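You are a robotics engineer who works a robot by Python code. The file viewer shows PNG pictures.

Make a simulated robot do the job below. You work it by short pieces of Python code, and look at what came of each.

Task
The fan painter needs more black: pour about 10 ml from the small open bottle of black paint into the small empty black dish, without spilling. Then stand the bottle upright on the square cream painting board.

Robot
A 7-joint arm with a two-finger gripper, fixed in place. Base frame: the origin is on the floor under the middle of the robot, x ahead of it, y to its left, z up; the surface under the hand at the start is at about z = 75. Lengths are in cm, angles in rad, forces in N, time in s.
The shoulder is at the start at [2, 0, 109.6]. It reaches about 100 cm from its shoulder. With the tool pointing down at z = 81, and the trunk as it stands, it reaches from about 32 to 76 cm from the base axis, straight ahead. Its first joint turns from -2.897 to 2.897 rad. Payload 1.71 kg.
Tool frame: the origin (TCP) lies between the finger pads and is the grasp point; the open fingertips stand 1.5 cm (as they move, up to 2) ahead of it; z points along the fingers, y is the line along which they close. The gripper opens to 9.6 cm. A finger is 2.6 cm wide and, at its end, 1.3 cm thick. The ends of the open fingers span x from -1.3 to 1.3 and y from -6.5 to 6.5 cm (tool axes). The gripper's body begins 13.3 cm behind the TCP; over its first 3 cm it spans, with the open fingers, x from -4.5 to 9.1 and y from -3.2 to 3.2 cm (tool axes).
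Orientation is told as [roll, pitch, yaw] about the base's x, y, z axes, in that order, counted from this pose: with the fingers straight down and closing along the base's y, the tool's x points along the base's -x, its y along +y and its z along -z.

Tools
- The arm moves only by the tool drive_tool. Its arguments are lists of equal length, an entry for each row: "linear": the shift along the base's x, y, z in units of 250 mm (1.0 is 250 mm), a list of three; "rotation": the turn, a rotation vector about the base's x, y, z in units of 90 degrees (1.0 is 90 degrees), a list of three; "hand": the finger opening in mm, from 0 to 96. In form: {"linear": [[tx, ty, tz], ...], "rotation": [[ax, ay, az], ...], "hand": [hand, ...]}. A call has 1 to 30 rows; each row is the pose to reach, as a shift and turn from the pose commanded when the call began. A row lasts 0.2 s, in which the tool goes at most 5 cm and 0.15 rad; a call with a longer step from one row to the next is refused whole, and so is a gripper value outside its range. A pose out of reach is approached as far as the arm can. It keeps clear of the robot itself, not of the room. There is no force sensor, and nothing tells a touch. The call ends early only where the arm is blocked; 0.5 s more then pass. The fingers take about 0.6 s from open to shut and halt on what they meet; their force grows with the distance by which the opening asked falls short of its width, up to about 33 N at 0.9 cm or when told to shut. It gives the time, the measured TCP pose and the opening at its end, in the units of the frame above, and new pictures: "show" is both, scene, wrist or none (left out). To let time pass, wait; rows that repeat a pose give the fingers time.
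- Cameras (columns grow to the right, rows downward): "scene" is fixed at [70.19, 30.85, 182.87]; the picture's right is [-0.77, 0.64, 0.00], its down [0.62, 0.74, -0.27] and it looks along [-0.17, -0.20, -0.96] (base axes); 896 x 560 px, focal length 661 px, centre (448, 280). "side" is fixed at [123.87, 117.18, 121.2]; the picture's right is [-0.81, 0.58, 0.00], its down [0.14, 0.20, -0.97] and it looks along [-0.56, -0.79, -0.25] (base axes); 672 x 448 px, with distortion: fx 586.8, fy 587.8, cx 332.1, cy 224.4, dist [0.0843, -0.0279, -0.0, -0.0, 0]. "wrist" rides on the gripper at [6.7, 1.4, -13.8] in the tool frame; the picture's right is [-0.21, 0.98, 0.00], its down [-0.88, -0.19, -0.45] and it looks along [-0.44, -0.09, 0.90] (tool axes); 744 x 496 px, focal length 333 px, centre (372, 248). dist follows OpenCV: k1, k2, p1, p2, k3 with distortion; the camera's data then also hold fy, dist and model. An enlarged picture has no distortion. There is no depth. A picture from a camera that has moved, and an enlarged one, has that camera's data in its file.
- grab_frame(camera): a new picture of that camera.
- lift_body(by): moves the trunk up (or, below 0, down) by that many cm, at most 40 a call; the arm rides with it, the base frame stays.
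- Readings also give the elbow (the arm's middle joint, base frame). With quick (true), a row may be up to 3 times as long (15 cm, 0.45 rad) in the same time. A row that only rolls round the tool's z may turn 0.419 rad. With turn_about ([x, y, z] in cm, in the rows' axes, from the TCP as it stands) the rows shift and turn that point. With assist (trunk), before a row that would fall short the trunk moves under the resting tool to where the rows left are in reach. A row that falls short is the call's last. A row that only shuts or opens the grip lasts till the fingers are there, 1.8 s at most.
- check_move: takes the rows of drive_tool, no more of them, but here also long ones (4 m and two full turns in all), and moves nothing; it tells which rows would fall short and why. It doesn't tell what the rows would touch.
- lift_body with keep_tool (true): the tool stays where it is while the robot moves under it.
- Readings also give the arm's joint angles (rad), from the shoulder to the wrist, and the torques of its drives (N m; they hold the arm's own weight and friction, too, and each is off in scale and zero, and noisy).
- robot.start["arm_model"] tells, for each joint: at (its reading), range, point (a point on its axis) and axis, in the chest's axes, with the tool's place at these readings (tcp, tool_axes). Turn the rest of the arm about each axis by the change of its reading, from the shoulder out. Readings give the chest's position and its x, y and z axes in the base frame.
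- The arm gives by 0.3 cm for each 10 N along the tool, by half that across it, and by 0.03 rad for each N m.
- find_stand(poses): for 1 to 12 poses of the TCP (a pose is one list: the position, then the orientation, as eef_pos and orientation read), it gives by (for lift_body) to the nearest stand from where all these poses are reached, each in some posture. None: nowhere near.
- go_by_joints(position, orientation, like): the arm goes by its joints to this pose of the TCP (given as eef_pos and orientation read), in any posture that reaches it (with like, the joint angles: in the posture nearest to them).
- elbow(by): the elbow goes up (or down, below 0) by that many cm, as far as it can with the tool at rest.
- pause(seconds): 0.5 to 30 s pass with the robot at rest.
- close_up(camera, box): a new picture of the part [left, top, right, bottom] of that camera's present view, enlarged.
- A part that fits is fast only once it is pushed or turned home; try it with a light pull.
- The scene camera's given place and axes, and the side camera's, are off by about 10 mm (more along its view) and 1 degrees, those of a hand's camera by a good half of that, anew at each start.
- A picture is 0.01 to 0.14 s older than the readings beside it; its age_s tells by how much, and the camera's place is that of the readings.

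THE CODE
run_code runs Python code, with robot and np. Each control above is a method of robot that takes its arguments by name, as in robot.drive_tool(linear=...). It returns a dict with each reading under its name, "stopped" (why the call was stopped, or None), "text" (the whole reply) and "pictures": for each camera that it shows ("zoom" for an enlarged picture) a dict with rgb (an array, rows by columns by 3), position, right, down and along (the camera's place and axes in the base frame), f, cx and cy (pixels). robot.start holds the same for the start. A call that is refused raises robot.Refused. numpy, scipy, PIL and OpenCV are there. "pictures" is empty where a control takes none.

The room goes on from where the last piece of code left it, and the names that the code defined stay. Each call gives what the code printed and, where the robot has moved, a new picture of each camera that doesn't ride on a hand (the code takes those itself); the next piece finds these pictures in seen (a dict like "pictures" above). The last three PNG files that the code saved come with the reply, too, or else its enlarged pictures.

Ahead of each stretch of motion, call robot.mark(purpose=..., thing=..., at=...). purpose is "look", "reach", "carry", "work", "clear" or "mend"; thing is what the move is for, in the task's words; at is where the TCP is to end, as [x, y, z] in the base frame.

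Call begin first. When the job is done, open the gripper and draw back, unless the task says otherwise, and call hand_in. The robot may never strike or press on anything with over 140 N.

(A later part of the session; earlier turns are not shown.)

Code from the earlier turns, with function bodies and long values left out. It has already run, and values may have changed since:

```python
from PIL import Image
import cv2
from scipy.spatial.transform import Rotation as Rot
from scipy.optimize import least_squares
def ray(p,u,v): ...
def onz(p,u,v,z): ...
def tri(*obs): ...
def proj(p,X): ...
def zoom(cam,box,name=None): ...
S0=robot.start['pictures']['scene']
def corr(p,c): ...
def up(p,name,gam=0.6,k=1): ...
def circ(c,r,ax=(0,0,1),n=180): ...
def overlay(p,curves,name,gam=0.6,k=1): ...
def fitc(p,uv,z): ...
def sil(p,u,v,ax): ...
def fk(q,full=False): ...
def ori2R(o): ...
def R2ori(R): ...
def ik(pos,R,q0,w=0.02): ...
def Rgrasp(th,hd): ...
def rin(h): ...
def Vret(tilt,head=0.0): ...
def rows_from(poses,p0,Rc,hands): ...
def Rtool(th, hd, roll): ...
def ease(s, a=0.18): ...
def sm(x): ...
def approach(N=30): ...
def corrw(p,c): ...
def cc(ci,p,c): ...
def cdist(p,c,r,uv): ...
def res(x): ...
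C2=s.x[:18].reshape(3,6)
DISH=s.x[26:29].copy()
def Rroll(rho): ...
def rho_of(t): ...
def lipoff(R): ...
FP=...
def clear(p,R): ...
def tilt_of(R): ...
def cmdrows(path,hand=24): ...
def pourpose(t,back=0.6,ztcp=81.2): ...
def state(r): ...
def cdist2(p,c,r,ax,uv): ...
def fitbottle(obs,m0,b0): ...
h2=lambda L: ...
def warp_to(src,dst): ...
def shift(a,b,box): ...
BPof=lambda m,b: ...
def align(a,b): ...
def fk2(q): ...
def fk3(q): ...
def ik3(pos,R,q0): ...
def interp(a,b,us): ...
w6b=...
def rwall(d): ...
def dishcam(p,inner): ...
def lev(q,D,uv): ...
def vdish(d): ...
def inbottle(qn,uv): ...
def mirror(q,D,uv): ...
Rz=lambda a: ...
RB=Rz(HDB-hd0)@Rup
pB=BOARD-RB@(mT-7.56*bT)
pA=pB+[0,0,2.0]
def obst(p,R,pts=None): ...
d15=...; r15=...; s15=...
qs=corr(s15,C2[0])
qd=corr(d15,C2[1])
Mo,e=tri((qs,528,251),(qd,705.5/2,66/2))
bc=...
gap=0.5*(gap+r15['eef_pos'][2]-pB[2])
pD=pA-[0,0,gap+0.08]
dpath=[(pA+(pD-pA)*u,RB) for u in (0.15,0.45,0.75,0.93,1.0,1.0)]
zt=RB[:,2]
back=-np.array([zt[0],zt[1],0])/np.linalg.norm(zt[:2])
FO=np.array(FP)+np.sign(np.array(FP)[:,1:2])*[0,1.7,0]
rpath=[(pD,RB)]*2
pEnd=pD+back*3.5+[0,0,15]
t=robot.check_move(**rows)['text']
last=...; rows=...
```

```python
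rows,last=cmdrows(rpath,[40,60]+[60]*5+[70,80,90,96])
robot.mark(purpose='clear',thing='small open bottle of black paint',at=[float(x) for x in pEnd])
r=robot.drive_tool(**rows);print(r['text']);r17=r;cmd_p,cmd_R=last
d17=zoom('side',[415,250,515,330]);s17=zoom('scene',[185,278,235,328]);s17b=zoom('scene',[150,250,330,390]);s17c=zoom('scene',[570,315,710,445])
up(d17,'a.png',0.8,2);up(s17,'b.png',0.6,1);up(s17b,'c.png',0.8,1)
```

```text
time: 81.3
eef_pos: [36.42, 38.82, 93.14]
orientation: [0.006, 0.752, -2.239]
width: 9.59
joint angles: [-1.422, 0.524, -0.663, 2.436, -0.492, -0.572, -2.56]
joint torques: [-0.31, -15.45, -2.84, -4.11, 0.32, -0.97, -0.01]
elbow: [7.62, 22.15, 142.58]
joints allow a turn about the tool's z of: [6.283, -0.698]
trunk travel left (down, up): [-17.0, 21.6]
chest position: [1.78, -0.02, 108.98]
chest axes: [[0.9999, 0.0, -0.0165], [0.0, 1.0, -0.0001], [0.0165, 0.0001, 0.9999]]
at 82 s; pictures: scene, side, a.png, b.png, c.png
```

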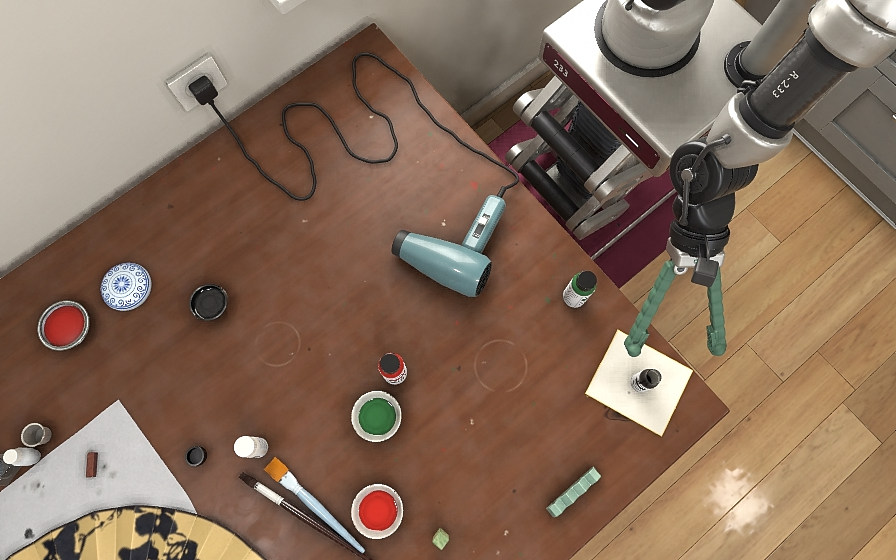

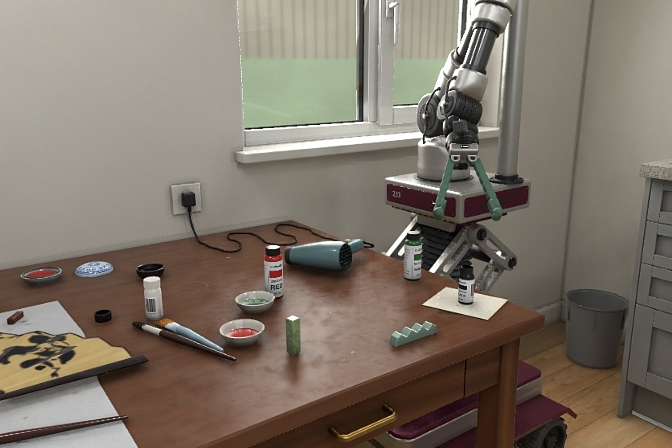

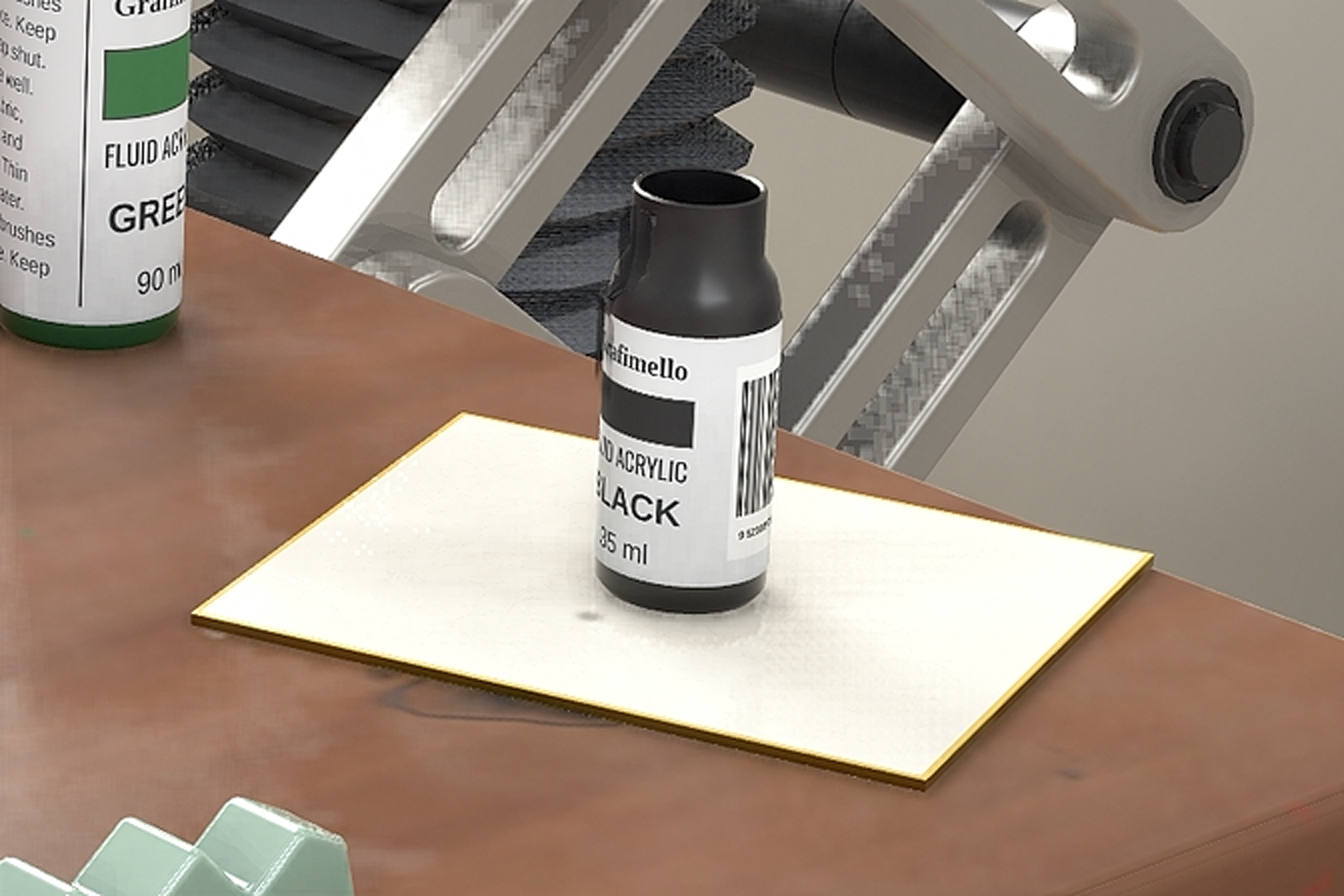

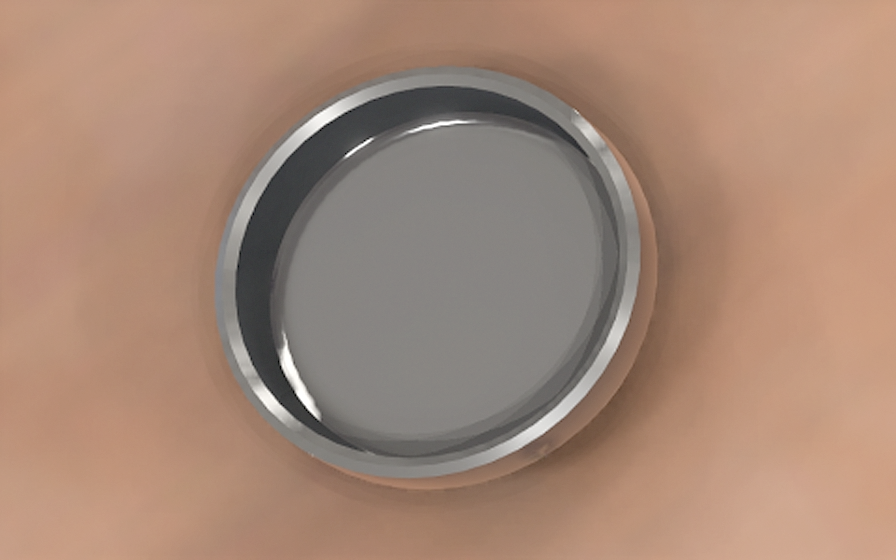

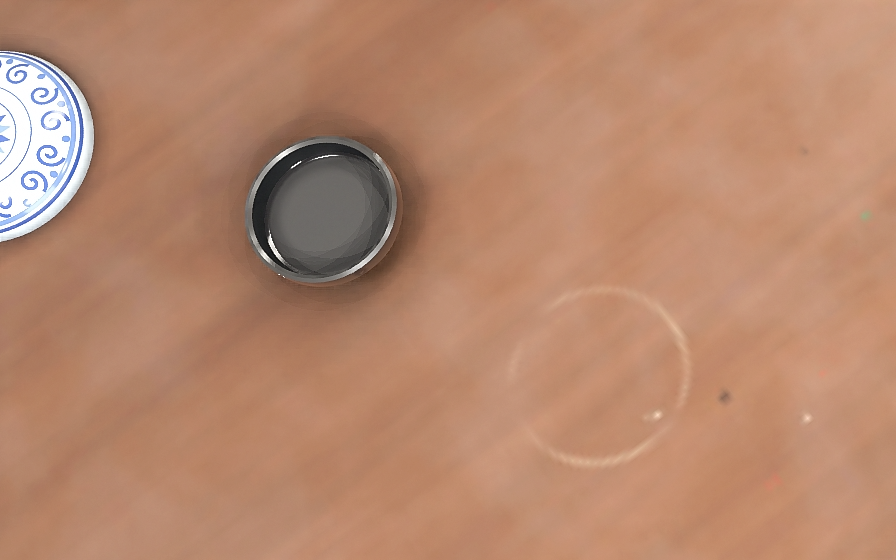

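```python
s18=zoom('scene',[600,345,690,415],'a.png')
qs=corr(s17,C2[0])
sf=least_squares(lambda x:cdist2(qs,DISH+[x[0],x[1],0],2.79,(0,0,1),[(236,290),(450,86),(405,456),(310,142),(560,120)]),np.zeros(2));Ds=DISH+[*sf.x,0]
print('edge',lev(qs,Ds,[(271,300),(283,230),(320,175),(375,132),(460,113),(300,405)]),'bright',lev(qs,Ds,[(355,150),(430,126),(285,360)]))
F=robot.grab_frame(camera='scene')['pictures']['scene']['rgb'].astype(float);A=S0['rgb'].astype(float)
d=np.abs(cv2.GaussianBlur(F*A.mean()/F.mean(),(0,0),1)-cv2.GaussianBlur(A,(0,0),1)).max(2)
Image.fromarray(np.clip(d*3,0,255).astype(np.uint8)).save('b.png')
```

```text
edge [0.58, 0.66, 0.64, 0.64, 0.48, 0.68] bright [0.54, 0.32, 0.47]
at 82 s; pictures: a.png, b.png
```

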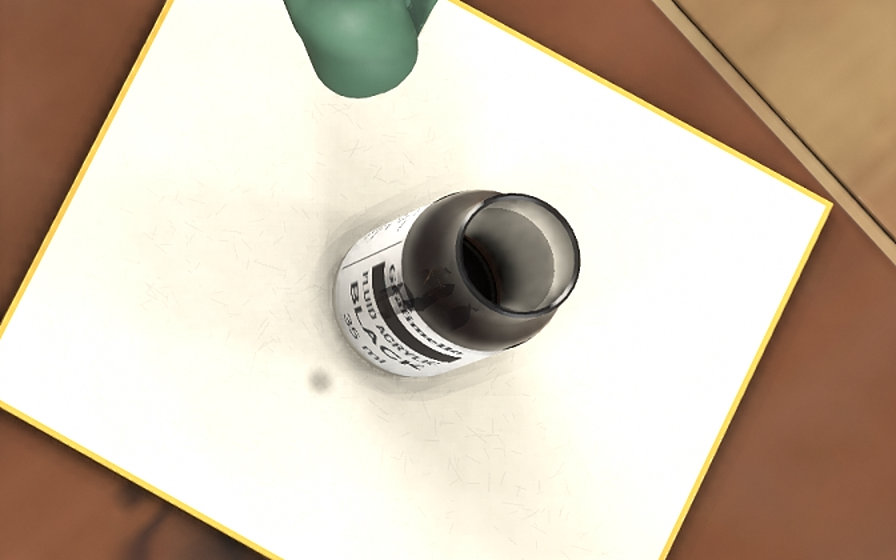

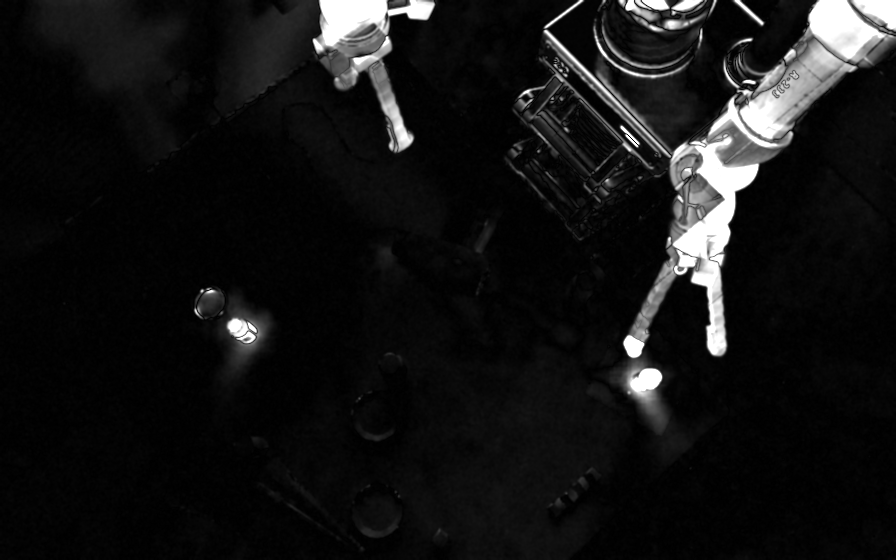

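Request:
hand_in()

```text
Handed in.
```

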